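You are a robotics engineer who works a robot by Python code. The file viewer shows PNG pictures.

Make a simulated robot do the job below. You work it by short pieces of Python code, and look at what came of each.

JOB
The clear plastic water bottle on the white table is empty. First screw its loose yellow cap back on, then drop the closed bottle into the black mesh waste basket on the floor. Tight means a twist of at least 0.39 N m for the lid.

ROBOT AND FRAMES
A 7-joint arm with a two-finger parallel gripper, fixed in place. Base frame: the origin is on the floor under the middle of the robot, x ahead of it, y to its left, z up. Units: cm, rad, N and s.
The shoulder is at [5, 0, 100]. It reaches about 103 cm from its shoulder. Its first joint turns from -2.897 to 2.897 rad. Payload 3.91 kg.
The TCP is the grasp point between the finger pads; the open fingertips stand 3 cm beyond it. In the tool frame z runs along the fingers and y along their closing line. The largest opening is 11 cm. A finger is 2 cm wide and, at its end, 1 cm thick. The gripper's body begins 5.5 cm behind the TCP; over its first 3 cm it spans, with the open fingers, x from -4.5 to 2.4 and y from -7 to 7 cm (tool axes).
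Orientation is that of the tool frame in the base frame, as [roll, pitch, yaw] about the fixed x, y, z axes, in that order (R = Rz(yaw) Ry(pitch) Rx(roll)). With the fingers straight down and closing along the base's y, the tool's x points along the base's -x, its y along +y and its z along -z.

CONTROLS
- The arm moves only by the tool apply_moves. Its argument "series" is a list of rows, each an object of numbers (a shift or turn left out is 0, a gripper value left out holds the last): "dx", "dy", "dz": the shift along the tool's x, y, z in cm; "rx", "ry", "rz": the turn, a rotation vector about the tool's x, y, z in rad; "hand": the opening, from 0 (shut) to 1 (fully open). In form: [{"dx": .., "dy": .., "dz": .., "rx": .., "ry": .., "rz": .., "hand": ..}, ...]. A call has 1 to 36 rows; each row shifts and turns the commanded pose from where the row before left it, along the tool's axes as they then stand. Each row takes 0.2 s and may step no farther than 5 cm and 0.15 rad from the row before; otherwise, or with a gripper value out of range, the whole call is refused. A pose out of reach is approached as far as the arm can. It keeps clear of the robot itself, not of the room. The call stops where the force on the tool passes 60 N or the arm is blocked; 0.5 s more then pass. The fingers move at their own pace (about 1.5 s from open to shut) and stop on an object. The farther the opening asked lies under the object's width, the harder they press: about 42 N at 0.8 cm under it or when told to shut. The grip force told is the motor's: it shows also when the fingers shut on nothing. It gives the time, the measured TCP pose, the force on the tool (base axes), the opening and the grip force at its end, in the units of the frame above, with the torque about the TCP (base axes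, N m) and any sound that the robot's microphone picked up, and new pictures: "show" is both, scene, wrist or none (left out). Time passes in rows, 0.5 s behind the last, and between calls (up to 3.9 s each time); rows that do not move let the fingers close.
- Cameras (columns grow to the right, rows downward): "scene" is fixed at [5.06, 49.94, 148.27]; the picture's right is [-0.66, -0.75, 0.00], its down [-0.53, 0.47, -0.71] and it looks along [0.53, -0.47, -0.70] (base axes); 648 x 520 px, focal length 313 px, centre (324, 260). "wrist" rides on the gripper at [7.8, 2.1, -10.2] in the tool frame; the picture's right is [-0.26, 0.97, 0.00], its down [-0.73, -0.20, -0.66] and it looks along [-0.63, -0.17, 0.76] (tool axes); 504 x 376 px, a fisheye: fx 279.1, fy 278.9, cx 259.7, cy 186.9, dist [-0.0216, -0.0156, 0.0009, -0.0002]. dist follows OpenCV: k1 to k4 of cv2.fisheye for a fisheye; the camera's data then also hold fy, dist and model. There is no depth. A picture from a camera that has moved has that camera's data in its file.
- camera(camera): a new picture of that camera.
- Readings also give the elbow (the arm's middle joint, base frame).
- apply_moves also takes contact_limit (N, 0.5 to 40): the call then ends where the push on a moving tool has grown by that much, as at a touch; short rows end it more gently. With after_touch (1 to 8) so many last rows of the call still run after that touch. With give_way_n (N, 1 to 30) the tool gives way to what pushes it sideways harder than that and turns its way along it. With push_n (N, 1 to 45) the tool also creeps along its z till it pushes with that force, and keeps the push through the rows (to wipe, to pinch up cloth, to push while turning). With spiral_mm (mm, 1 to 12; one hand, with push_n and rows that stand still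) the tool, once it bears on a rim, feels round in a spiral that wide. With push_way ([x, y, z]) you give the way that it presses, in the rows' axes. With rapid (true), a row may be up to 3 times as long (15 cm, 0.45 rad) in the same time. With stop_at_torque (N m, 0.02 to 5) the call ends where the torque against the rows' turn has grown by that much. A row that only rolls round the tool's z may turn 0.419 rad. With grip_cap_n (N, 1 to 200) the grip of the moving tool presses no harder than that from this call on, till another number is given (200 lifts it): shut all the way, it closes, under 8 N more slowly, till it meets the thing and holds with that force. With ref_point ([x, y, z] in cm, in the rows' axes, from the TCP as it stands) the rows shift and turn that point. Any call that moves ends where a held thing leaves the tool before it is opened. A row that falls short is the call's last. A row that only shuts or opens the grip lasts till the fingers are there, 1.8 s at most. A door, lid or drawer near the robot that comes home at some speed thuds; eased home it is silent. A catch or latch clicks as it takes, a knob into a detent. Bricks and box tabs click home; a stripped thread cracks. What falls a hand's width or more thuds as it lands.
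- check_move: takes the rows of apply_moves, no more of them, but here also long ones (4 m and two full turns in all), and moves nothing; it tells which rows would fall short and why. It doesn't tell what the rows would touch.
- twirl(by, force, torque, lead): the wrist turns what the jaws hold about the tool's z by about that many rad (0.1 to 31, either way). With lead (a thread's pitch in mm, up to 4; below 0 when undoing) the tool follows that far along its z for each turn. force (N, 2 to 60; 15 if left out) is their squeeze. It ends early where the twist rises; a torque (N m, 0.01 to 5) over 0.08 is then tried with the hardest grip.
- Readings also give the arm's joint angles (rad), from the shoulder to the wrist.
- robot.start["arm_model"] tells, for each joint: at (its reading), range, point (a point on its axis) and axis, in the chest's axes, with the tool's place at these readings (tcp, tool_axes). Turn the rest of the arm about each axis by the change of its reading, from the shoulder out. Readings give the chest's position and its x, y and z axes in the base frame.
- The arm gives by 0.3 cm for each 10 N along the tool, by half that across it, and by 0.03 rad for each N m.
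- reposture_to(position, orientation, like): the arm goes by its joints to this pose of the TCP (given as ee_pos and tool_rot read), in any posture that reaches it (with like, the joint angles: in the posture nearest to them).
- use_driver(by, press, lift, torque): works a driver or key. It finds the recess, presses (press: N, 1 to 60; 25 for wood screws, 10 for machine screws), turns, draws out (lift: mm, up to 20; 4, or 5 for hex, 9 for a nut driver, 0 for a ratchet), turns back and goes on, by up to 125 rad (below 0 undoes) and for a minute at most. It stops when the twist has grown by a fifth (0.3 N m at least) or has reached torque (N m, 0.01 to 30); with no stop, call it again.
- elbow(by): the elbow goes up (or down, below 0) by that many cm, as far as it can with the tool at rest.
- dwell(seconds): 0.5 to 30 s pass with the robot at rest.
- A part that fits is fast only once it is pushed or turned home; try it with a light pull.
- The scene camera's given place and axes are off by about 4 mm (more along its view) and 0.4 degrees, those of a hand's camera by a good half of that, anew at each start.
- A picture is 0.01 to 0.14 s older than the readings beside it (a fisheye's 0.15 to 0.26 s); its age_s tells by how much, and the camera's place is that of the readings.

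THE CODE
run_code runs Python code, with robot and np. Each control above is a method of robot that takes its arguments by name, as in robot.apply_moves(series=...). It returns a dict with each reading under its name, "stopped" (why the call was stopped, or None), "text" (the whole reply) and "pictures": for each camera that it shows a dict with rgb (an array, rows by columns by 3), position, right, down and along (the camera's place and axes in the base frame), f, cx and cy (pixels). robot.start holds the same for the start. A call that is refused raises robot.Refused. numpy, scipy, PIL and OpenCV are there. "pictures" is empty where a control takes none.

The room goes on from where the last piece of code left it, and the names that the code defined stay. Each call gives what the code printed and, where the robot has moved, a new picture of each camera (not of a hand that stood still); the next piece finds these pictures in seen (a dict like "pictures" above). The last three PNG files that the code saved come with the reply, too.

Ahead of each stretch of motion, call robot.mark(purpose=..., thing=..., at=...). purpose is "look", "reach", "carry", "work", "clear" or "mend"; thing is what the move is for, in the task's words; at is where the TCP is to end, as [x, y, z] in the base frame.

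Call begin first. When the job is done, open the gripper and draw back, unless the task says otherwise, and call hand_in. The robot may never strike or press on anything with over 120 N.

Request:
begin()

```text
The code runs in /workdir/runs/start0.
time: 0.0
ee_pos: [52.66, 18.83, 120.08]
tool_rot: [-3.141, -0.001, 3.141]
contact_force: [0.1, 0.1, 0.3]
wrist_torque: [0.03, 0.0, 0.03]
opening: 10.98
gripper_force: 0.0
joint angles: [-0.37, 0.173, 0.009, 1.499, -0.002, 1.47, 0.38]
elbow: [15.24, 4.13, 140.59]
chest position: [0.06, -0.03, 99.95]
chest axes: [[1.0, -0.0002, -0.0001], [0.0002, 1.0, 0.0], [0.0001, 0.0, 1.0]]
at 0 s; pictures: scene, wrist
```

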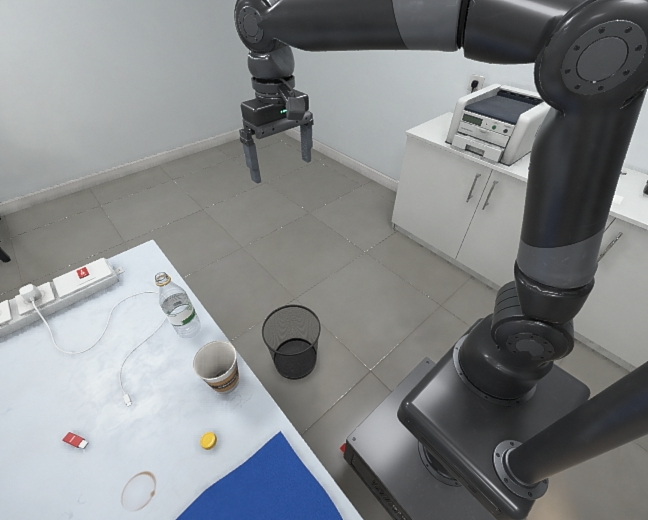

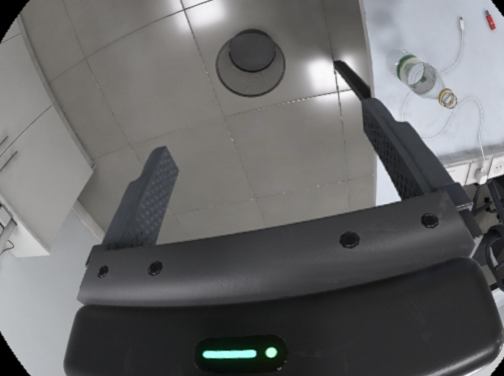

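```python
from PIL import Image
import cv2
s=robot.start
for k,v in s.items():
    if k not in('pictures',): print(k, v)
for n,p in s['pictures'].items():
    print(n,{k:v for k,v in p.items() if k!='rgb'})
sc=s['pictures']['scene']['rgb']; wr=s['pictures']['wrist']['rgb']
Image.fromarray(sc).crop((120,240,340,480)).resize((1100,1200),Image.LANCZOS).save('a.png')
Image.fromarray(wr).crop((354,0,504,150)).resize((1050,1050),Image.LANCZOS).save('b.png')
```

```text
stopped None
text time: 0.0
ee_pos: [52.66, 18.83, 120.08]
tool_rot: [-3.141, -0.001, 3.141]
contact_force: [0.1, 0.1, 0.3]
wrist_torque: [0.03, 0.0, 0.03]
opening: 10.98
gripper_force: 0.0
joint angles: [-0.37, 0.173, 0.009, 1.499, -0.002, 1.47, 0.38]
elbow: [15.24, 4.13, 140.59]
chest position: [0.06, -0.03, 99.95]
chest axes: [[1.0, -0.0002, -0.0001], [0.0002, 1.0, 0.0], [0.0001, 0.0, 1.0]]
time 0.0
ee_pos [52.66, 18.83, 120.08]
tool_rot [-3.141, -0.001, 3.141]
contact_force [0.1, 0.1, 0.3]
wrist_torque [0.03, 0.0, 0.03]
opening 10.98
gripper_force 0.0
joint angles [-0.37, 0.173, 0.009, 1.499, -0.002, 1.47, 0.38]
elbow [15.24, 4.13, 140.59]
chest position [0.06, -0.03, 99.95]
chest axes [[1.0, -0.0002, -0.0001], [0.0002, 1.0, 0.0], [0.0001, 0.0, 1.0]]
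arm_model {'at': [-0.37053, 0.17279, 0.00908, 1.49854, -0.00157, 1.47027, 0.37978], 'range': [[-2.86234, 2.86234], [-1.46608, 2.05949], [-2.56563, 2.56563], [0.03491, 2.56563], [-2.86234, 2.86234], [-2.00713, 2.00713], [-3.00197, 3.00197]], 'point': [[5.0, 0.0, -17.98], [4.99, 0.0, 0.02], [7.01, 0.78, 12.44], [15.35, 4.05, 40.72], [27.55, 8.91, 43.37], [52.69, 18.94, 40.65], [52.69, 18.94, 33.65]], 'axis': [[0.0001, 0.0, -1.0], [-0.362, 0.9322, 0.0], [0.1603, 0.0622, 0.9851], [-0.3704, 0.9289, 0.0016], [0.9242, 0.3686, -0.1003], [-0.3705, 0.9288, 0.0], [0.0001, 0.0, -1.0]], 'slides': [False, False, False, False, False, False, False], 'tcp': [52.69, 18.94, 20.15], 'tool_axes': [[-1.0, 0.0003, -0.0001], [0.0003, 1.0, 0.0], [0.0001, 0.0, -1.0]]}
scene {'position': array([  5.06,  49.94, 148.27]), 'right': array([-0.6647, -0.7471,  0.    ]), 'down': array([-0.5267,  0.4686, -0.7092]), 'along': array([ 0.5299, -0.4714, -0.705 ]), 'f': 313.0, 'cx': 324.0, 'cy': 260.0, 'age_s': 0.067}
wrist {'position': array([ 44.98,  20.92, 130.31]), 'right': array([0.2591, 0.9659, 0.    ]), 'down': array([ 0.7288, -0.1955,  0.6562]), 'along': array([ 0.6338, -0.17  , -0.7546]), 'f': 279.1, 'cx': 259.7, 'cy': 186.9, 'fy': 278.9, 'dist': array([-0.0216, -0.0156,  0.0009, -0.0002]), 'model': 'fisheye', 'age_s': 0.244}
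at 0 s; pictures: a.png, b.png
```

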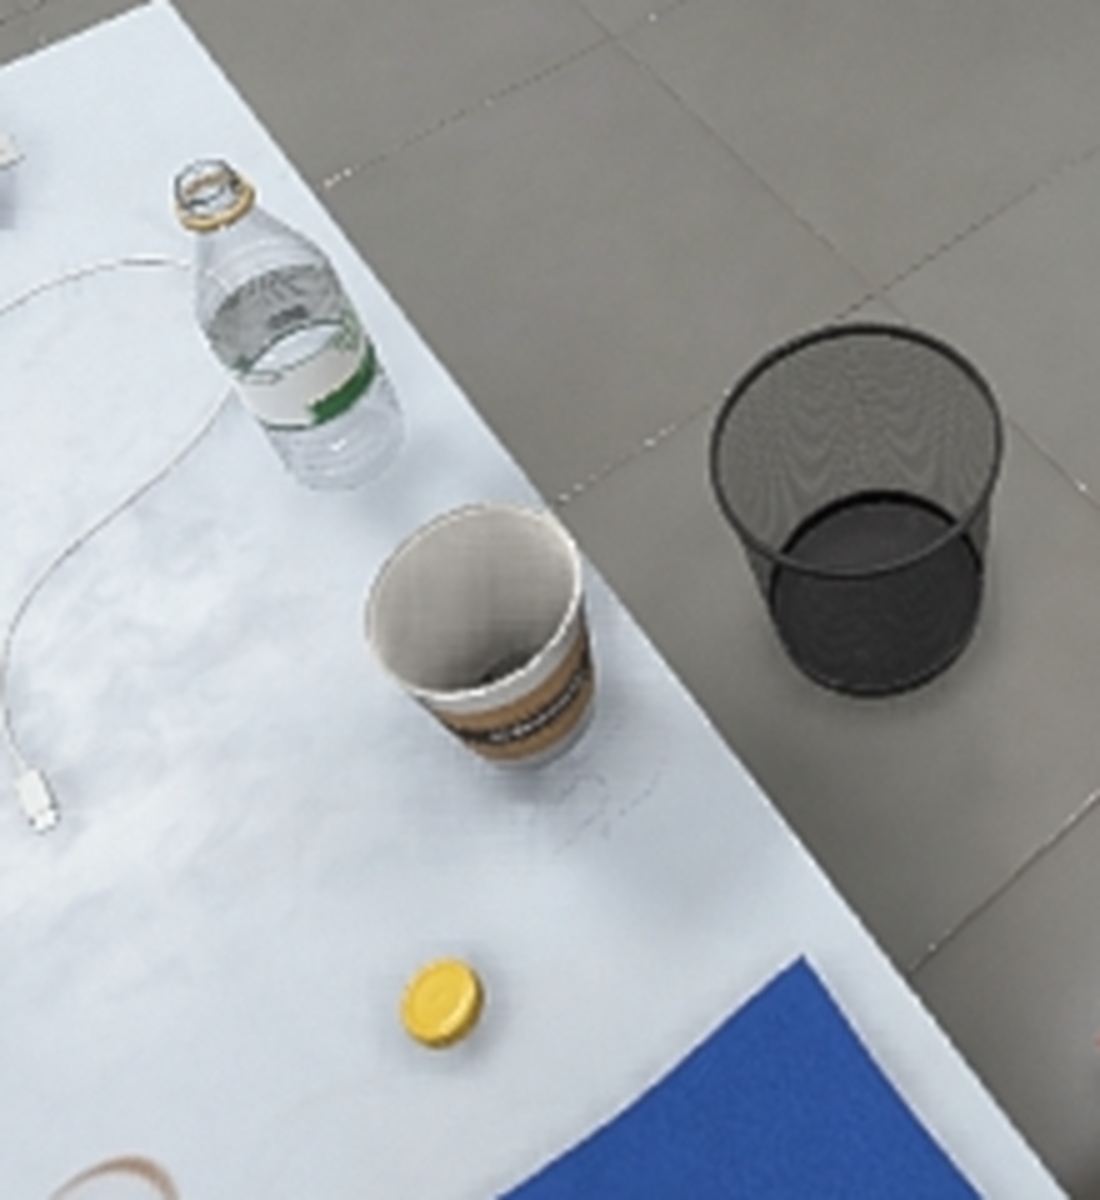

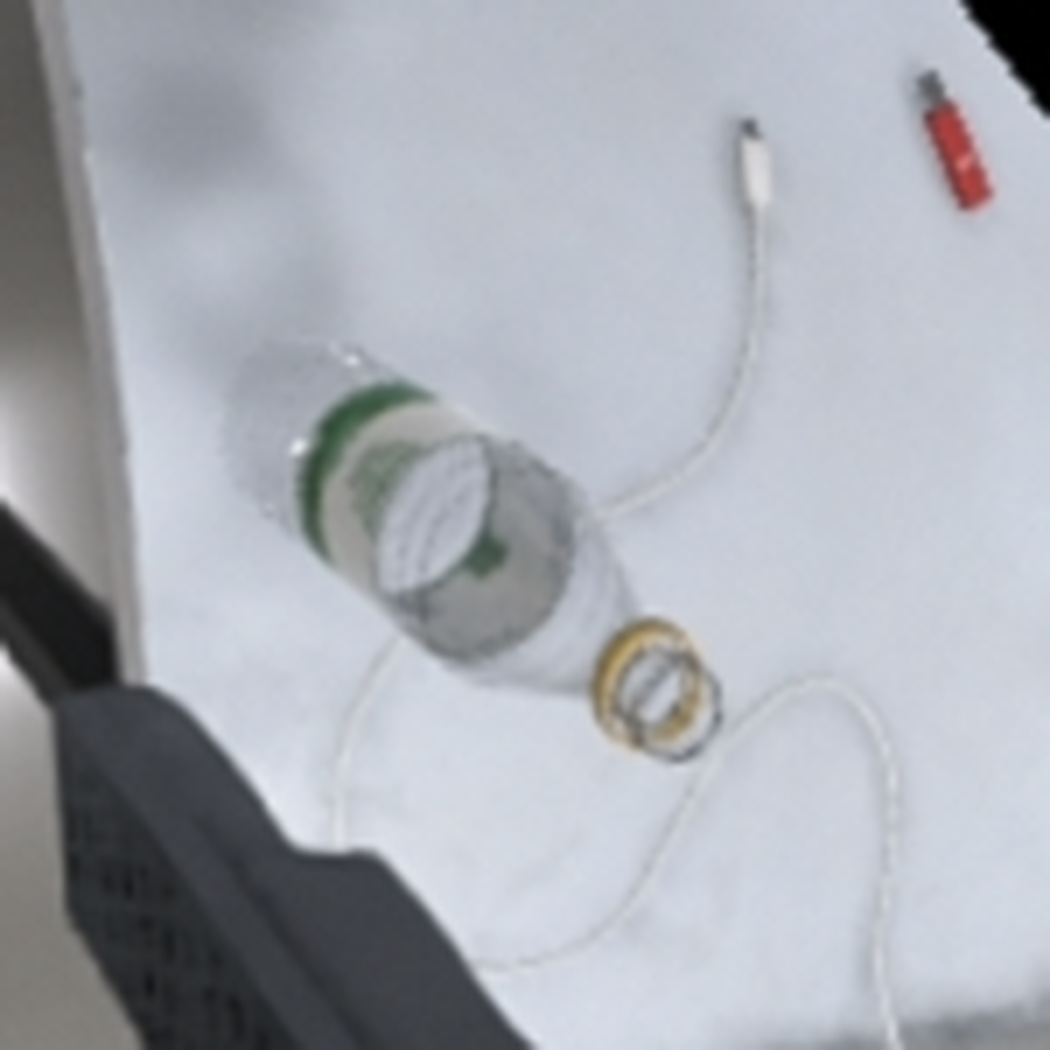

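```python
from scipy.spatial.transform import Rotation as Rot
def ray(p,u,v):
    if p.get('model')=='fisheye':
        K=np.array([[p['f'],0,p['cx']],[0,p['fy'],p['cy']],[0,0,1.]])
        xy=cv2.fisheye.undistortPoints(np.array([[[u,v]]],float),K,np.array(p['dist'],float)).ravel()
    else:
        xy=np.array([(u-p['cx'])/p['f'],(v-p['cy'])/p['f']])
    d=np.array(p['right'])*xy[0]+np.array(p['down'])*xy[1]+np.array(p['along'])
    return np.array(p['position'],float),d/np.linalg.norm(d)
def proj(p,X):
    X=np.atleast_2d(np.array(X,float))-np.array(p['position'])
    c=np.stack([X@np.array(p['right']),X@np.array(p['down']),X@np.array(p['along'])],1)
    if p.get('model')=='fisheye':
        r=np.hypot(c[:,0],c[:,1]); th=np.arctan2(r,c[:,2]); k=p['dist']
        td=th*(1+k[0]*th**2+k[1]*th**4+k[2]*th**6+k[3]*th**8)
        return np.stack([p['cx']+p['f']*td*c[:,0]/r,p['cy']+p['fy']*td*c[:,1]/r],1)
    return np.stack([p['cx']+p['f']*c[:,0]/c[:,2],p['cy']+p['f']*c[:,1]/c[:,2]],1)
def tri(*rays):
    A=np.zeros((3,3));b=np.zeros(3)
    for o,d in rays:
        M=np.eye(3)-np.outer(d,d);A+=M;b+=M@o
    X=np.linalg.solve(A,b)
    return X,[float(np.linalg.norm(np.cross(X-o,d))) for o,d in rays]
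def onz(r,z):
    o,d=r; return o+d*(z-o[2])/d[2]
S0=s['pictures']['scene'];W0=s['pictures']['wrist']
A=lambda x,y:(120+x/5-.5,240+y/5-.5)
B=lambda x,y:(354+x/7-.5,y/7-.5)
for n,a,b in [('mouth',A(206,184),B(672,707)),('ring',A(214,203),B(650,685)),('plug',A(38,800),B(755,172)),('usb',(72,439),B(958,155)),('basketbot',A(876,593),(252,50)),('basketrim',A(857,450),(250.5,66))]:
    print(n,tri(ray(S0,*a),ray(W0,*b)))
Image.fromarray(sc).resize((1296,1040),Image.LANCZOS).save('a.png')
Image.fromarray(wr).resize((1260,940),Image.LANCZOS).save('b.png')
```

```text
mouth (array([64.18019062, 45.89031021, 96.45455646]), [0.1396759465252281, 0.13967594652521143])
ring (array([64.165869  , 45.99070272, 95.29601299]), [0.10778025519772769, 0.10778025519770762])
plug (array([55.79672373, 64.71182591, 75.71523791]), [0.05042394788578572, 0.05042394788576647])
usb (array([54.55018114, 75.68990884, 75.9458562 ]), [0.2443263310953931, 0.24432633109537763])
basketbot (array([71.69810994, 10.18825869,  3.54568821]), [0.020278942617332853, 0.020278942617326493])
basketrim (array([72.35664801,  9.93108214, 28.31035924]), [0.12682524054711314, 0.12682524054712704])
at 0 s; pictures: a.png, b.png
```

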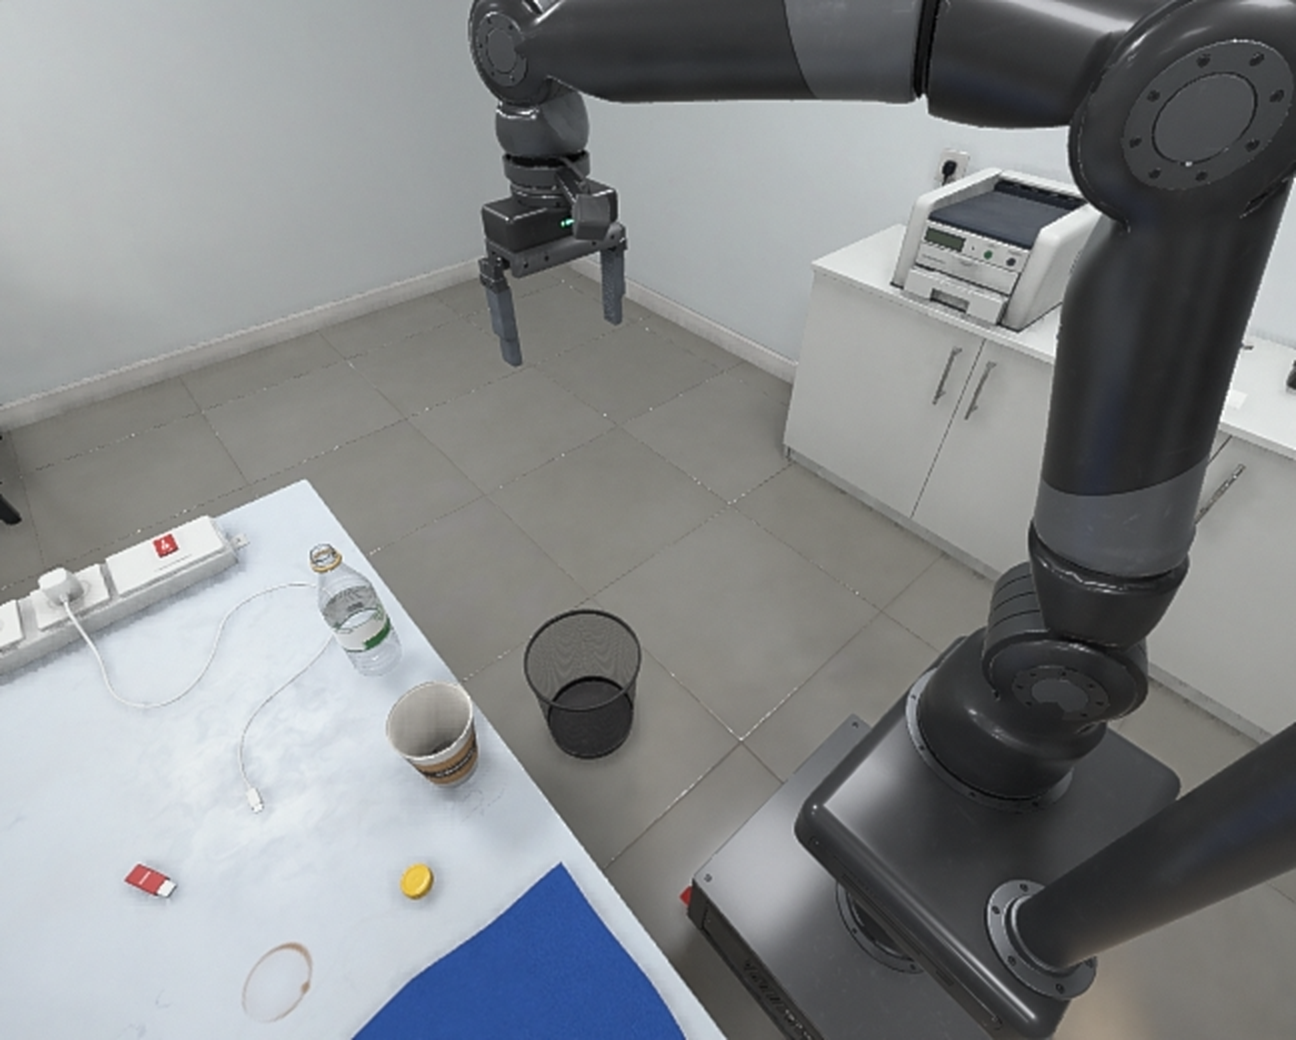

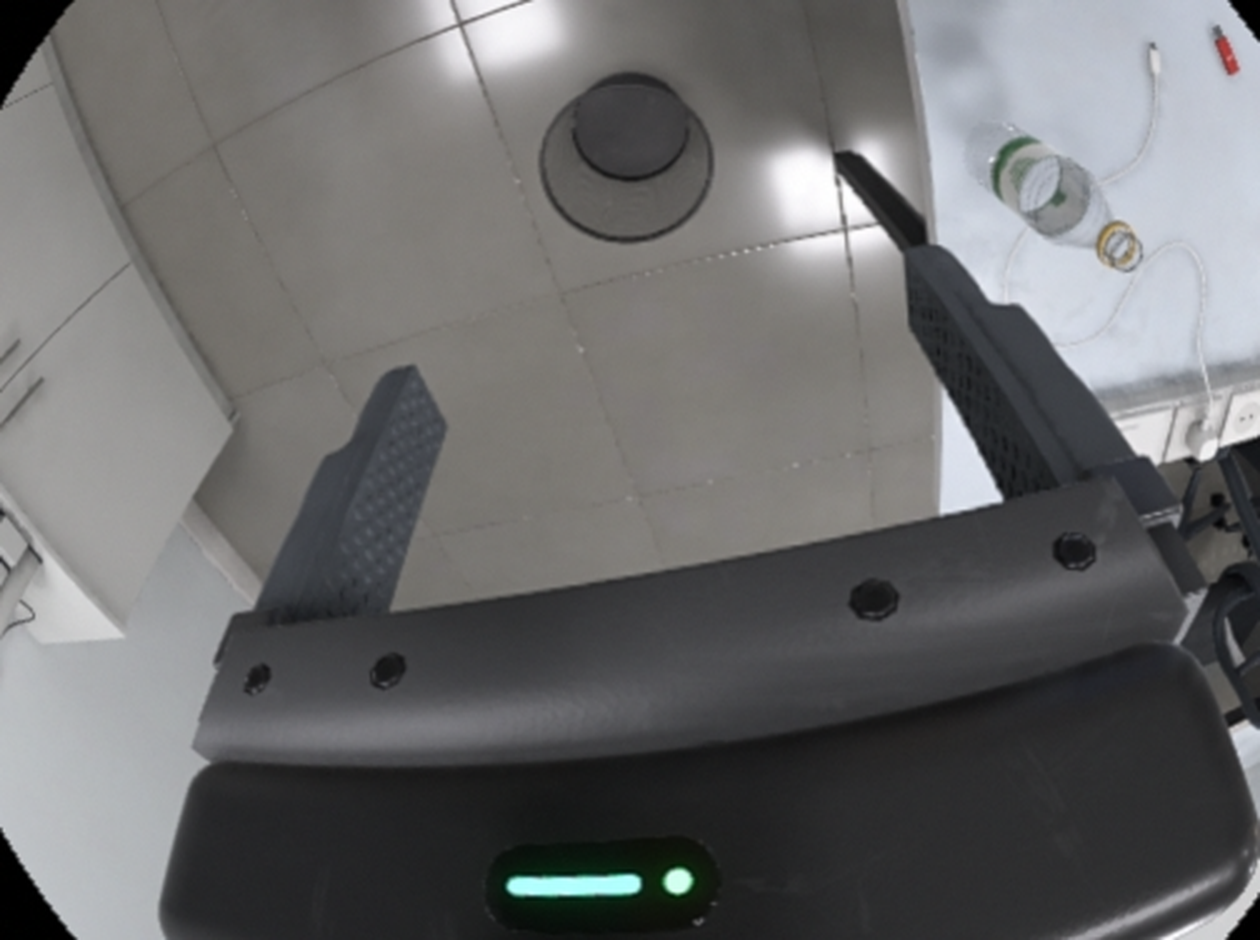

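```python
for z in (75,76,76.5,77): print(z,onz(ray(S0,*A(440,998)),z))
for uv in [(403,1010),(480,985),(455,958),(425,1040),(440,1049)]: print(uv,onz(ray(S0,*A(*uv)),76.5))
print('cup')
for z in (84,86,88): print([onz(ray(S0,*A(*uv)),z).round(1) for uv in [(475,600),(366,625),(583,575),(500,503),(450,700)]])
print(onz(ray(S0,*A(535,770)),75))
print('bottle base',[onz(ray(S0,*A(*uv)),75).round(1) for uv in [(350,490),(290,465),(405,425)]])
print('edge',[onz(ray(S0,*uv),75).round(1) for uv in [(153,240),(362,519)]])
print('basket',[onz(ray(S0,*A(*uv)),28).round(1) for uv in [(710,450),(1003,450),(860,323),(850,578)]])
ims=[robot.camera(camera='scene')['pictures']['scene']['rgb'].astype(float) for i in range(6)]
m=np.mean(ims,0).astype(np.uint8)
Image.fromarray(m).crop((188,420,228,460)).resize((1000,1000),Image.BICUBIC).save('a.png')
Image.fromarray(m).crop((140,262,220,342)).resize((1120,1120),Image.BICUBIC).save('b.png')
print(robot.camera(camera='scene')['text'])
```

```text
75 [36.45245113 54.87447715 75.        ]
76 [36.02400222 54.80713066 76.        ]
76.5 [35.80977777 54.77345742 76.5       ]
77 [35.59555332 54.73978417 77.        ]
(403, 1010) [36.41071759 56.11659483 76.5       ]
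(480, 985) [35.15438356 53.30605664 76.5       ]
(455, 958) [36.78564489 53.59662806 76.5       ]
(425, 1040) [34.79858262 55.94574502 76.5       ]
(440, 1049) [34.09666578 55.64148129 76.5       ]
cup
[array([46.2, 45.7, 84. ]), array([48.3, 49.8, 84. ]), array([44. , 41.5, 84. ]), array([49.8, 42.5, 84. ]), array([42.7, 48.7, 84. ])]
[array([44.9, 45.9, 86. ]), array([46.9, 49.8, 86. ]), array([42.8, 41.8, 86. ]), array([48.4, 42.8, 86. ]), array([41.6, 48.7, 86. ])]
[array([43.6, 46. , 88. ]), array([45.6, 49.8, 88. ]), array([41.6, 42.1, 88. ]), array([47., 43., 88.]), array([40.4, 48.8, 88. ])]
[42.31790718 47.11744676 75.        ]
bottle base [array([62.1, 47.1, 75. ]), array([65.7, 48.8, 75. ]), array([63.9, 43. , 75. ])]
edge [array([108. ,  39.6,  75. ]), array([ 5.8, 40.1, 75. ])]
basket [array([81.2, 19.5, 28. ]), array([63.8,  0. , 28. ]), array([83.5,  1. , 28. ]), array([63. , 17.7, 28. ])]
taken
at 0 s; pictures: a.png, b.png
```

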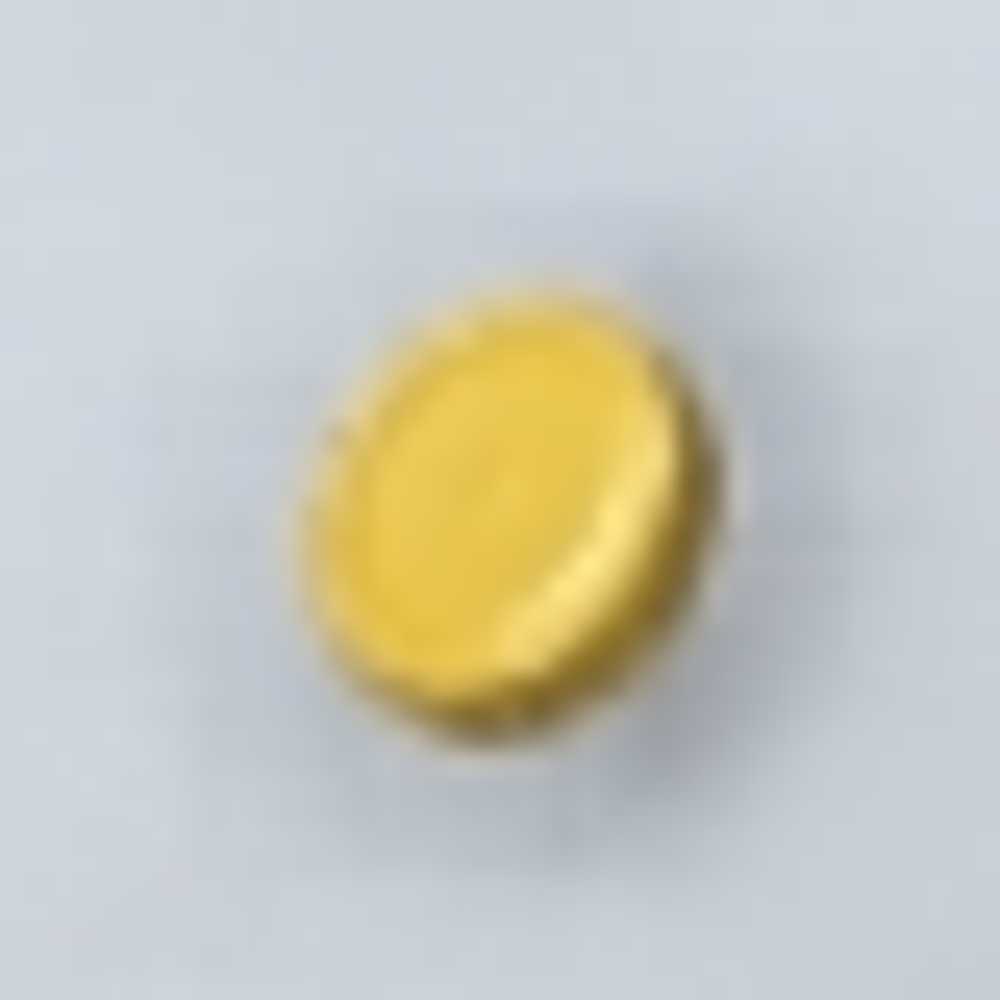

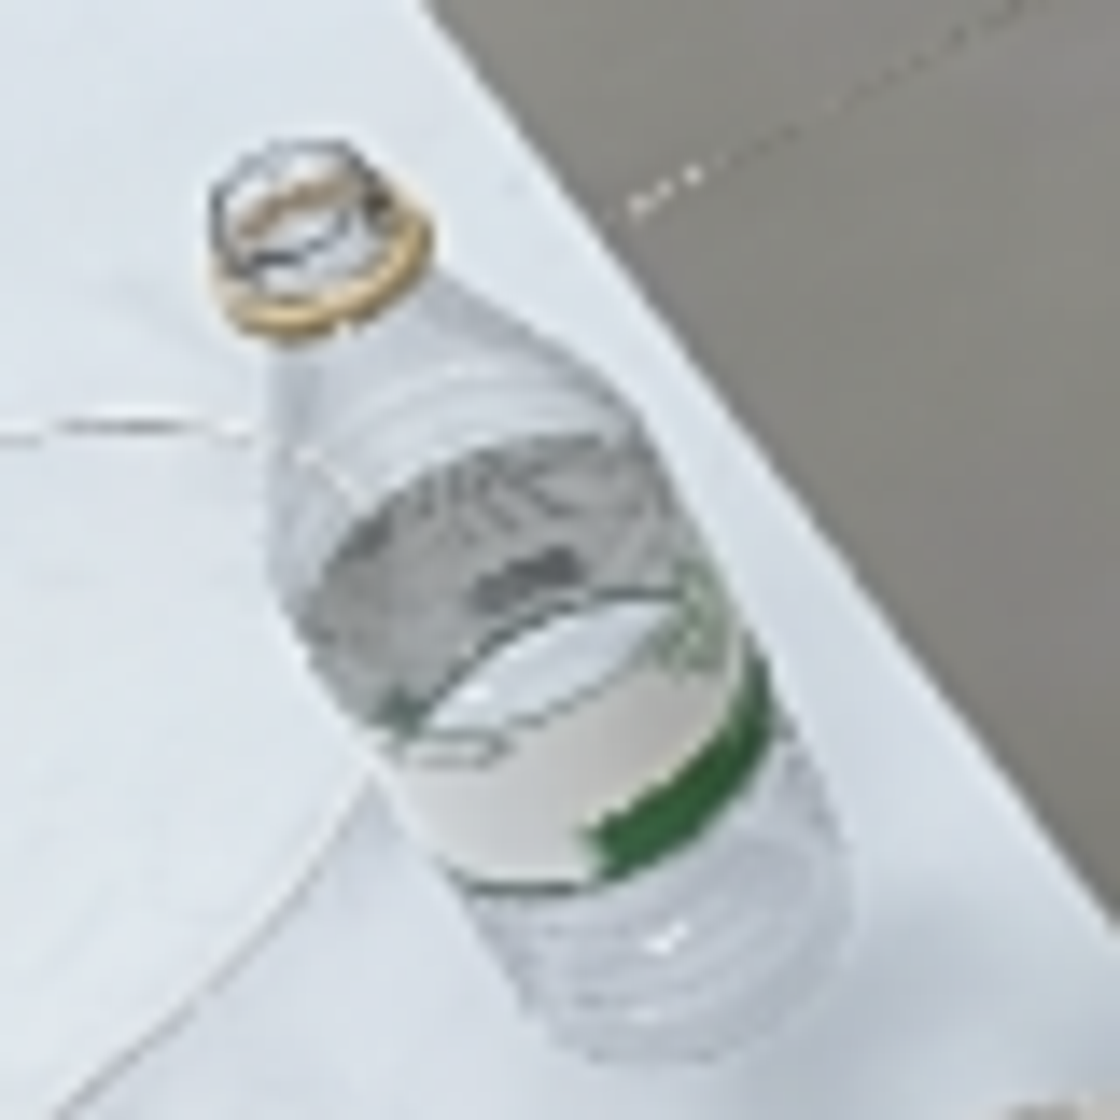

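```python
last=robot.start
def pose(r=None):
    r=r or last
    return np.array(r['ee_pos'],float),Rot.from_euler('xyz',r['tool_rot'])
R0=Rot.from_matrix(np.diag([-1.,1,-1]))
def Rdown(th): return R0*Rot.from_rotvec([0,0,th])   # th clockwise from above
def rows_from(p0,r0,P,Rs,H=None):
    rows=[];p,r=p0,r0
    for i,(q,s_) in enumerate(zip(P,Rs)):
        d=r.inv().apply(q-p); w=(r.inv()*s_).as_rotvec()
        row=dict(dx=float(d[0]),dy=float(d[1]),dz=float(d[2]),rx=float(w[0]),ry=float(w[1]),rz=float(w[2]))
        if H is not None and H[i] is not None: row['hand']=float(H[i])
        rows.append(row);p,r=q,s_
    return rows
def ease(n,a=0.25):
    t=(np.arange(n)+.5)/n
    v=np.minimum(1,np.minimum(t,1-t)/a); v=np.sin(v*np.pi/2)
    return np.cumsum(v)/v.sum()
def bez(C,u):
    from math import comb
    C=np.array(C,float);n=len(C)-1
    t=np.linspace(0,1,400)
    Q=sum(comb(n,i)*((1-t)**(n-i)*t**i)[:,None]*C[i] for i in range(n+1))
    L=np.r_[0,np.cumsum(np.linalg.norm(np.diff(Q,axis=0),axis=1))]
    return np.stack([np.interp(u*L[-1],L,Q[:,k]) for k in range(3)],1)
def stats(rows):
    return max(np.linalg.norm([r['dx'],r['dy'],r['dz']]) for r in rows),max(np.linalg.norm([r['rx'],r['ry'],r['rz']]) for r in rows)
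p0,r0=pose()
u=ease(18)
P=bez([p0,(44,38,117),(35.9,54.8,106),(35.9,54.8,85)],u)
TH=0.785
Rs=[Rdown(TH*min(1,x/0.85)) for x in u]
rows=rows_from(p0,r0,P,Rs,[0.52]*len(u))
print(stats(rows));print(P.round(1))
print(robot.check_move(series=rows)['text'])
robot.mark(purpose='reach',thing='yellow cap',at=[35.9,54.8,78.3])
last=robot.apply_moves(series=rows,show='both');print(last['text'])
H1=last
```

```text
(np.float64(3.9394897113875453), np.float64(0.06257495587586336))
[[ 52.4  19.4 120. ]
 [ 51.6  21.2 119.7]
 [ 50.4  23.9 119.1]
 [ 48.9  27.2 118.2]
 [ 47.3  30.6 117. ]
 [ 45.7  33.9 115.6]
 [ 44.2  37.2 114. ]
 [ 42.8  40.3 112.1]
 [ 41.4  43.3 109.9]
 [ 40.1  46.  107.4]
 [ 38.9  48.5 104.5]
 [ 37.9  50.6 101.4]
 [ 37.1  52.3  97.9]
 [ 36.5  53.6  94.2]
 [ 36.1  54.4  90.6]
 [ 35.9  54.7  87.7]
 [ 35.9  54.8  85.7]
 [ 35.9  54.8  85. ]]
every row is in reach
time: 4.1
ee_pos: [36.0, 54.81, 84.85]
tool_rot: [3.141, 0.005, 2.357]
contact_force: [-0.9, -0.4, -0.8]
wrist_torque: [0.0, -0.03, -0.04]
opening: 5.76
gripper_force: 0.0
joint angles: [-1.0, 0.716, 0.086, 1.585, -0.082, 0.845, 1.901]
elbow: [21.28, 25.47, 129.05]
joints allow a turn about the tool's z of: [1.92, -5.585]
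chest position: [0.06, -0.03, 99.95]
chest axes: [[1.0, -0.0002, -0.0001], [0.0002, 1.0, -0.0001], [0.0001, 0.0001, 1.0]]
at 4 s; pictures: scene, wrist
```

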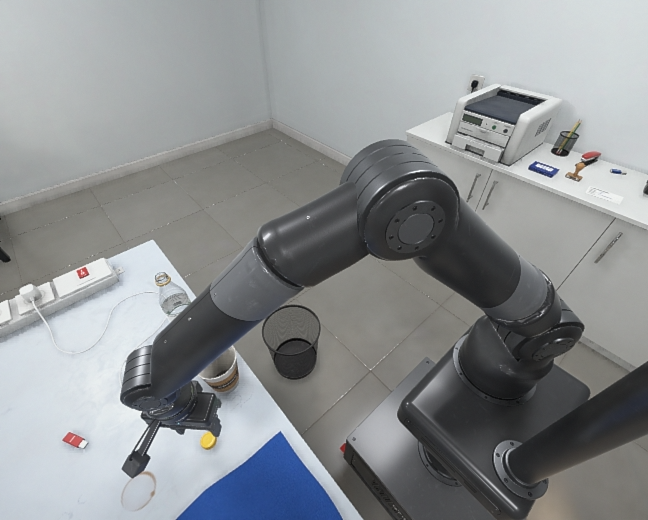

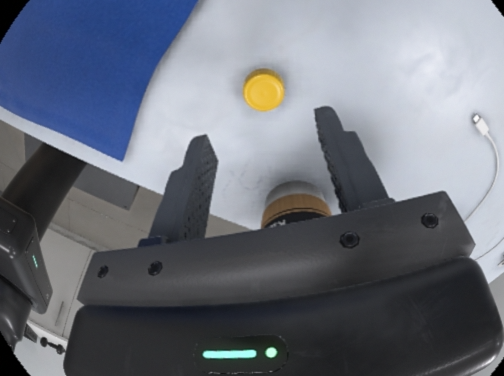

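```python
def grab(cam,n=5):
    ps=[robot.camera(camera=cam)['pictures'][cam] for i in range(n)]
    p=dict(ps[-1]);p['rgb']=np.mean([q['rgb'].astype(float) for q in ps],0).round().astype(np.uint8);return p
W1=grab('wrist');S1=grab('scene')
print({k:v for k,v in W1.items() if k!='rgb'})
def crop(p,box,sc,name,pts=None,curves=None):
    im=np.array(Image.fromarray(p['rgb']).crop(box).resize(((box[2]-box[0])*sc,(box[3]-box[1])*sc),Image.BICUBIC))
    f=lambda uv:((np.array(uv)+.5-np.array(box[:2]))*sc)
    if pts is not None:
        for uv in pts: cv2.circle(im,tuple(int(x) for x in f(uv)),3,(255,0,0),-1)
    if curves is not None:
        for c in curves: cv2.polylines(im,[f(c).astype(np.int32)],False,(255,0,0),1)
    Image.fromarray(im).save(name)
p,r=pose()
o=last['opening']/2
tips=[p+r.apply([x,y,3]) for x in(-1,1) for y in(-o,o)]
crop(W1,(170,55,350,185),7,'a.png',proj(W1,tips))
crop(W1,(234,60,294,120),16,'b.png')
capS=(188+492/25-.5,420+497/25-.5)
print(tri(ray(S0,*capS),ray(W1,263.5,92)))
print('cloth corner',tri(ray(S0,*A(803,955)),ray(W1,122.5,161)))
print('plug',tri(ray(S0,*A(38,800)),ray(W0,*B(755,172)),ray(W1,480,125)))
```

```text
{'position': array([31.84, 61.83, 95.25]), 'right': array([0.8652, 0.5014, 0.0011]), 'down': array([ 0.3765, -0.6512,  0.6589]), 'along': array([ 0.3311, -0.5697, -0.7522]), 'f': 279.1, 'cx': 259.7, 'cy': 186.9, 'fy': 278.9, 'dist': array([-0.0216, -0.0156,  0.0009, -0.0002]), 'model': 'fisheye', 'age_s': 0.258}
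(array([36.24203467, 54.99946508, 75.15603818]), [0.14313767881209047, 0.14313767881208092])
cloth corner (array([27.56310592, 42.51392051, 74.89119134]), [0.11491019726104483, 0.11491019726104482])
plug (array([55.93833519, 65.03076803, 75.32342675]), [0.2834988820420342, 0.046122944993902876, 0.24767962323149137])
at 4 s; pictures: a.png, b.png
```

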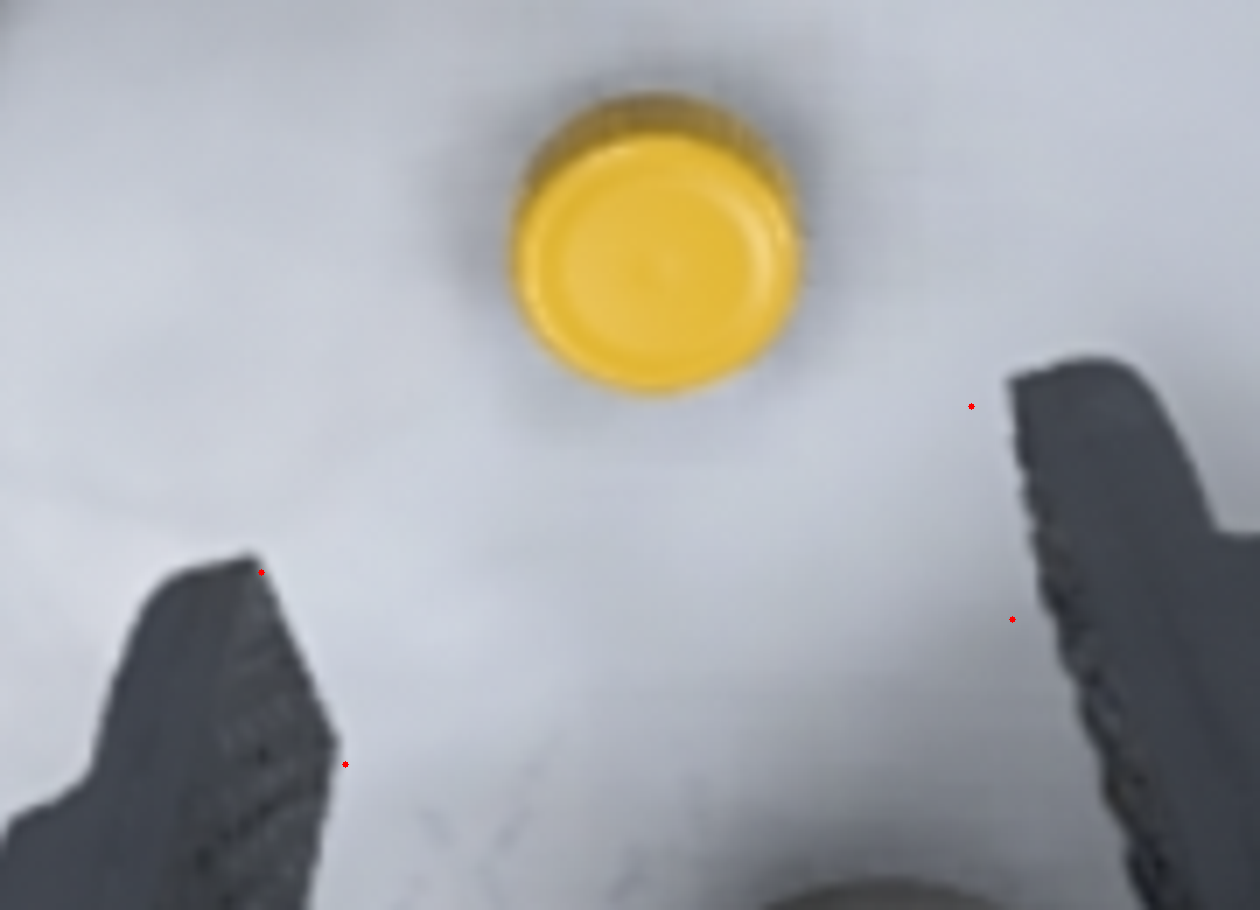

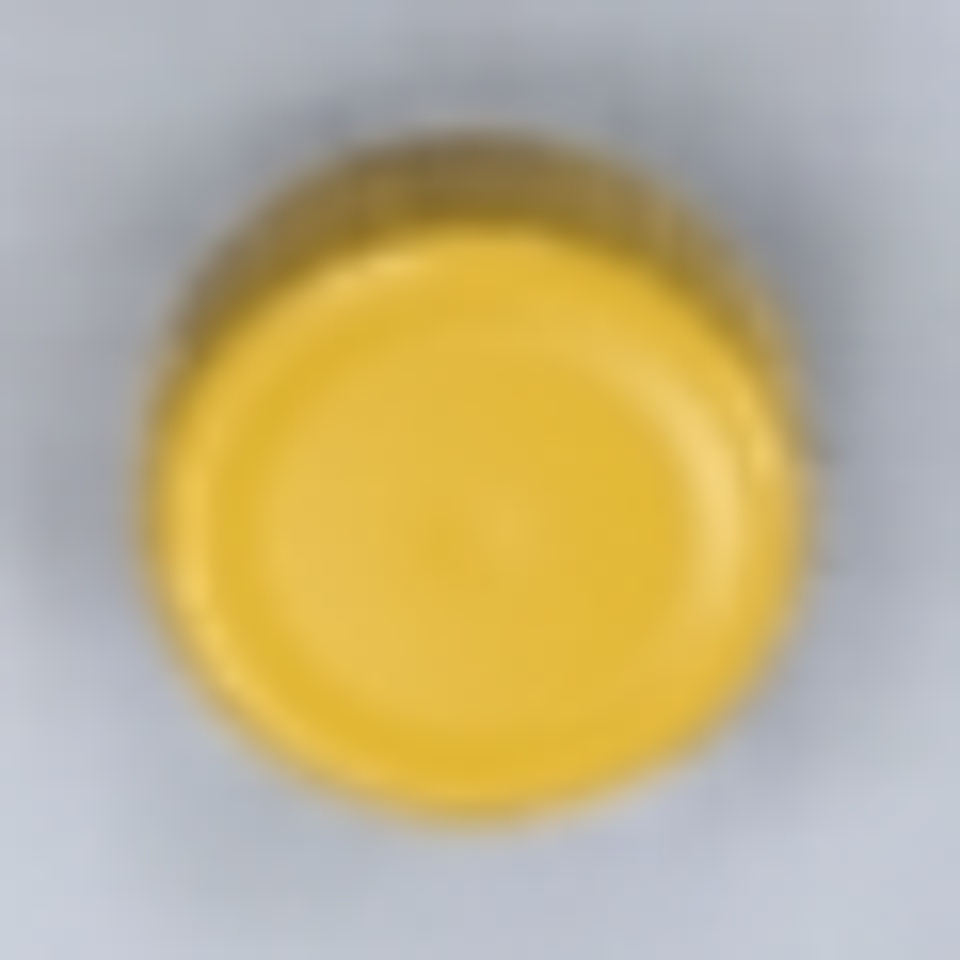

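```python
AM=robot.start['arm_model']
def fk(q):
    R=Rot.identity();t=np.zeros(3)
    for i in range(7):
        a=np.array(AM['axis'][i]);a/=np.linalg.norm(a);pt=np.array(AM['point'][i])
        Ri=Rot.from_rotvec(a*(q[i]-AM['at'][i]));ti=pt-Ri.apply(pt)
        t=t+R.apply(ti);R=R*Ri
    return R.apply(AM['tcp'])+t+[0,0,100],R*Rot.from_matrix(np.array(AM['tool_axes']).T)
def camR(p): return Rot.from_matrix(np.stack([p['right'],p['down'],p['along']],1))
for rd,W in((robot.start,W0),(H1,H1['pictures']['wrist']),(H1,W1)):
    pf,rf=fk(rd['joint angles'])
    print(rd['ee_pos'],pf.round(2),rf.as_euler('xyz').round(4),rd['tool_rot'])
    print('  cam in tool',rf.inv().apply(W['position']-pf).round(3),(rf.inv()*camR(W)).as_matrix().T.round(4).tolist())
p,r=fk(robot.start['joint angles']);o=5.49
crop(W0,(130,130,200,200),12,'a.png',proj(W0,[p+r.apply([x,y,3]) for x in(-1,1) for y in(-o,o)]))
crop(W0,(345,85,415,155),12,'b.png',proj(W0,[p+r.apply([x,y,3]) for x in(-1,1) for y in(-o,o)]))
```

```text
[52.66, 18.83, 120.08] [ 52.7   18.9  120.12] [-3.1410e+00 -1.0000e-04  3.1405e+00] [-3.141, -0.001, 3.141]
  cam in tool [  7.728   2.003 -10.19 ] [[-0.258, 0.9661, -0.0006], [-0.729, -0.1951, -0.6562], [-0.6341, -0.1689, 0.7546]]
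[36.0, 54.81, 84.85] [35.88 54.88 84.99] [3.1411 0.005  2.3599] [3.141, 0.005, 2.357]
  cam in tool [  7.708   2.091 -10.301] [[-0.2609, 0.9654, 0.0007], [-0.7293, -0.1966, -0.6554], [-0.6326, -0.1715, 0.7553]]
[36.0, 54.81, 84.85] [35.88 54.88 84.99] [3.1411 0.005  2.3599] [3.141, 0.005, 2.357]
  cam in tool [  7.708   2.091 -10.301] [[-0.2609, 0.9654, 0.0007], [-0.7293, -0.1966, -0.6554], [-0.6326, -0.1715, 0.7553]]
at 4 s; pictures: a.png, b.png
```

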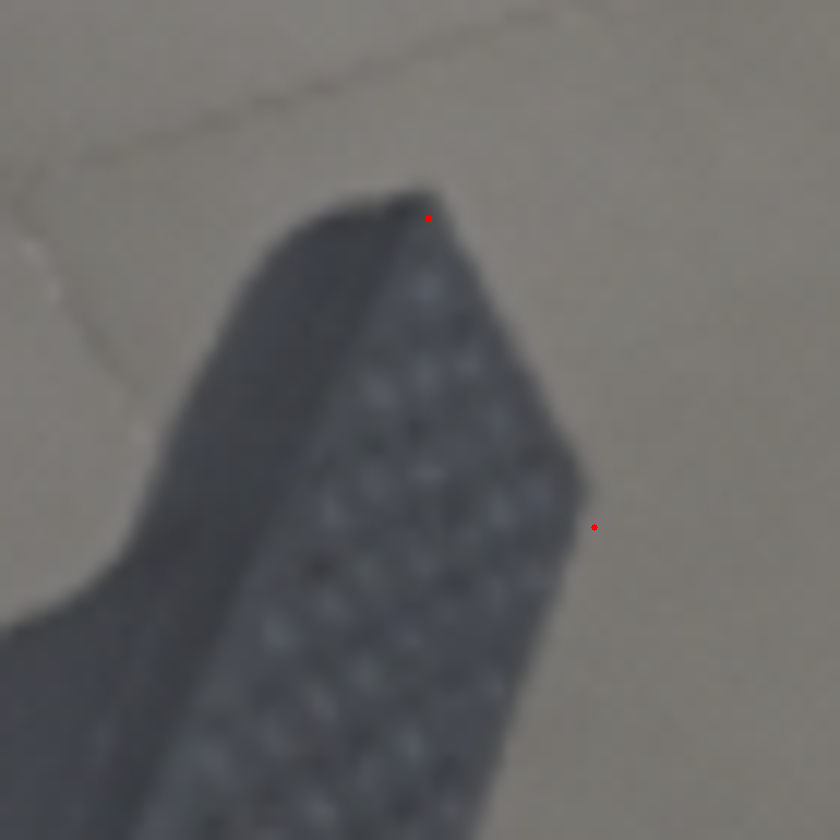

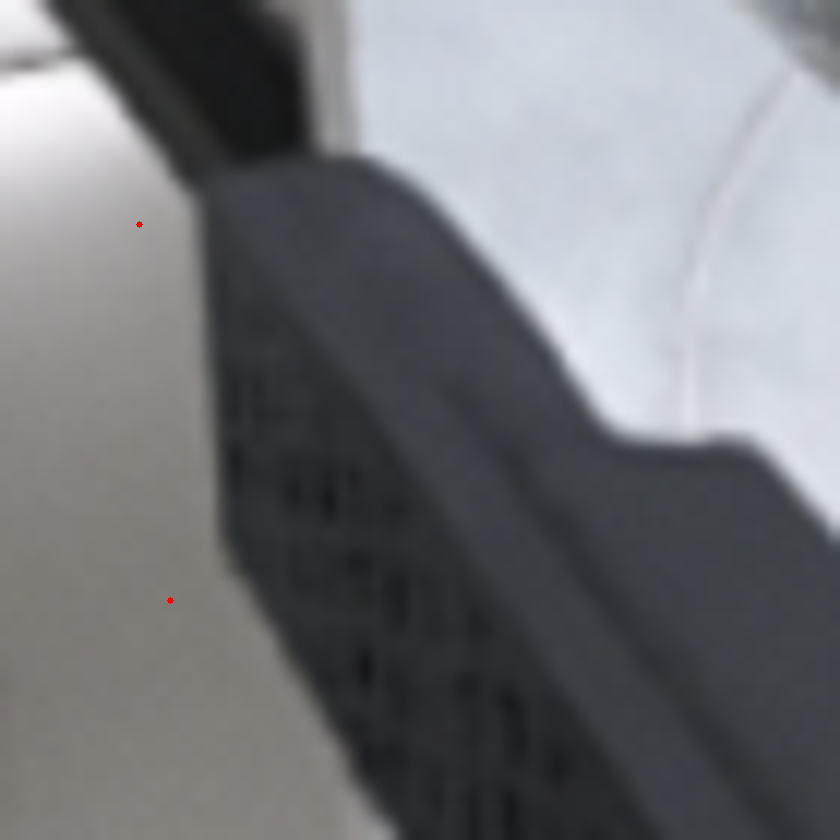

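```python
from scipy.optimize import least_squares
CT=np.array([7.75,2.07,-10.24]); CR=Rot.from_matrix(np.array([[-0.2588,0.9659,0],[-0.7290,-0.1953,-0.6560],[-0.6337,-0.1698,0.7547]]).T)
def toolpose(rd,W):
    pf,rf=fk(rd['joint angles']); pe,re=pose(rd)
    rc=camR(W)*CR.inv(); 
    r=Rot.concatenate([rf,re,rc]).mean()
    pc=W['position']-r.apply(CT)
    return (pf+pe+pc)/3,r
def wcam(x,tp,W=W0):
    p,r=tp;q=dict(W);q['position']=p+r.apply(CT+x[0:3]);M=(r*CR*Rot.from_rotvec(x[3:6])).as_matrix()
    q['right'],q['down'],q['along']=M.T;return q
def scam(x,S=S0):
    q=dict(S);R=camR(S0);q['position']=S0['position']+R.apply(x[6:9]);M=(R*Rot.from_rotvec(x[9:12])).as_matrix()
    q['right'],q['down'],q['along']=M.T;return q
TP={'W0':toolpose(robot.start,W0),'W1':toolpose(H1,W1)}
I=(np.zeros(3),Rot.identity())
fing=[(1,-1,10.98,165.3,144.75),(-1,-1,10.98,178.8,169.9),(1,1,10.98,361,99.5),(-1,1,10.98,363,130.3),(1,-1,5.74,205.8,133.4),(-1,-1,5.74,218.1,160.5),(1,1,5.74,313.2,108.5)]
obs={'mouth':{'S':(140+293/14-.5,262+203/14-.5),'W0':B(672,707)},'plug':{'S':A(36,797),'W0':B(756,172),'W1':(480,125)},
 'cap':{'S':capS,'W1':(234+477/16-.5,60+530/16-.5)},'cloth':{'S':A(803,955),'W1':(122.5,161)},'usb':{'S':(72,439),'W0':B(958,155)}}
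def bundle(obs,TP,extra=None):
    names=list(obs);vs=list(TP)
    def unpack(x):
        cams={'S':scam(x)}
        for j,v in enumerate(vs):
            d=x[14+6*j:20+6*j];cams[v]=wcam(x,(TP[v][0]+d[:3],TP[v][1]*Rot.from_rotvec(d[3:])))
        k=14+6*len(vs)
        return cams,{n:x[k+3*i:k+3*i+3] for i,n in enumerate(names)}
    def res(x):
        cams,X=unpack(x)
        e=[x[0:3]/.17,x[3:6]/.0035,x[6:9]/[.3,.3,.6],x[9:12]/.006,[x[12]/.3,x[13]/.08]]
        for j in range(len(vs)): e.append(x[14+6*j:20+6*j]/([.04]*3+[.001]*3))
        c=wcam(x,I)
        for a,b,o,u,v in fing: e.append((proj(c,[a,b*(o/2+x[12]),3+x[13]])[0]-[u,v])/.5)
        for n in names:
            for v,uv in obs[n].items(): e.append((proj(cams[v],X[n])[0]-uv)/.5)
        if extra: e.append(extra(cams,X))
        return np.concatenate(e)
    x0=np.zeros(14+6*len(vs)+3*len(names));cams,_=unpack(x0)
    x0[14+6*len(vs):]=np.concatenate([tri(*[ray(cams[v],*uv) for v,uv in obs[n].items()])[0] for n in names])
    so=least_squares(res,x0);sd=np.sqrt(np.diag(np.linalg.inv(so.jac.T@so.jac)))
    cams,X=unpack(so.x)
    print('cost',so.cost,so.x[:14].round(4))
    for i,n in enumerate(names): print(n,X[n].round(2),sd[14+6*len(vs)+3*i:][:3].round(2))
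    return so.x,cams,X
np.set_printoptions(suppress=True)
xb,cams,X=bundle(obs,TP)
xb,cams,X=bundle(obs,TP,lambda c,X:np.array([(X['cap'][2]-X['cloth'][2]-1.0)/.25,(X['plug'][2]-X['cloth'][2]-.3)/.25]))
for z in (75.5,76,76.5):
    C=lambda a,b:(234+a/16-.5,60+b/16-.5)
    e=[onz(ray(cams['W1'],*C(*uv)),z) for uv in[(145,520),(810,520),(477,222),(477,825)]]
    print(z,np.round(e,2).tolist(),np.linalg.norm(e[0]-e[1]),np.linalg.norm(e[2]-e[3]))
    o,d=ray(cams['W1'],*C(475,128));c=np.mean(e,0);Rr=np.linalg.norm(e[0]-e[1])/2
    print(' centre',c,'bottom z',o[2]+d[2]*(np.linalg.norm(c[:2]-o[:2])-Rr)/np.linalg.norm(d[:2]))
```

```text
cost 8.114688112725911 [-0.0969 -0.1959 -0.0702 -0.0037 -0.0005 -0.0003 -0.0503  0.1118  0.442
 -0.0024 -0.0026 -0.0032  0.1467  0.0043]
mouth [64.7  46.12 95.79] [0.19 0.18 0.27]
plug [56.17 65.01 75.06] [0.23 0.09 0.24]
cap [35.97 54.95 75.82] [0.1  0.14 0.39]
cloth [27.53 42.59 75.23] [0.09 0.21 0.25]
usb [54.86 76.1  75.19] [0.27 0.2  0.41]
cost 9.286640783808256 [-0.1034 -0.2216 -0.076  -0.0026  0.0009  0.     -0.023   0.0668  0.3494
 -0.0024 -0.0027 -0.0036  0.1468  0.0091]
mouth [64.64 46.13 95.87] [0.18 0.18 0.26]
plug [56.05 65.01 75.21] [0.2  0.09 0.21]
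cap [35.95 55.   75.93] [0.08 0.11 0.29]
cloth [27.52 42.51 75.09] [0.09 0.19 0.22]
usb [54.77 76.1  75.32] [0.25 0.19 0.4 ]
75.5 [[34.67, 54.13, 75.5], [37.37, 55.7, 75.5], [35.26, 56.2, 75.5], [36.85, 53.5, 75.5]] 3.119710196736077 3.132266206970307
 centre [36.03559747 54.88250131 75.5       ] bottom z 74.06918632515126
76 [[34.6, 54.32, 76.0], [37.22, 55.85, 76.0], [35.17, 56.34, 76.0], [36.72, 53.71, 76.0]] 3.0406762249457353 3.0529141443009817
 centre [35.92764975 55.05228515 76.        ] bottom z 74.60543420732107
76.5 [[34.52, 54.51, 76.5], [37.08, 56.0, 76.5], [35.08, 56.47, 76.5], [36.59, 53.91, 76.5]] 2.9616422531553934 2.9735620816316564
 centre [35.81970203 55.22206898 76.5       ] bottom z 75.14168208949087
at 4 s; pictures: none, as the robot has not moved
```

```python
p0,r0=TP['W1'];print(p0)
tgt=np.array([35.88,55.12,78.35])
u=ease(8,0.35)
rows=rows_from(p0,Rdown(TH),[p0+(tgt-p0)*x for x in u],[Rdown(TH)]*len(u),[0.42]*len(u))
robot.mark(purpose='reach',thing='yellow cap',at=tgt.tolist())
last=robot.apply_moves(series=rows,contact_limit=6,show='wrist');print(last['text'])
H2=last;W2=grab('wrist');TP['W2']=toolpose(H2,W2);print(TP['W2'][0],TP['W2'][1].as_euler('xyz'))
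crop(W2,(225,95,305,175),13,'a.png')
```

```text
[35.92848763 54.85240892 84.96067806]
time: 7.2
ee_pos: [35.92, 55.16, 78.33]
tool_rot: [-3.141, 0.001, 2.359]
contact_force: [-0.1, 0.3, -0.3]
wrist_torque: [-0.01, 0.0, -0.01]
opening: 4.68
gripper_force: 0.0
joint angles: [-1.009, 0.82, 0.075, 1.581, -0.08, 0.744, 1.902]
elbow: [22.97, 28.07, 125.64]
joints allow a turn about the tool's z of: [1.92, -5.585]
chest position: [0.05, -0.03, 99.95]
chest axes: [[1.0, -0.0002, 0.0], [0.0002, 1.0, -0.0001], [0.0, 0.0001, 1.0]]
[35.91184988 55.23205732 78.39364937] [-3.14140526  0.00013885  2.35899981]
at 7 s; pictures: scene, wrist, a.png
```

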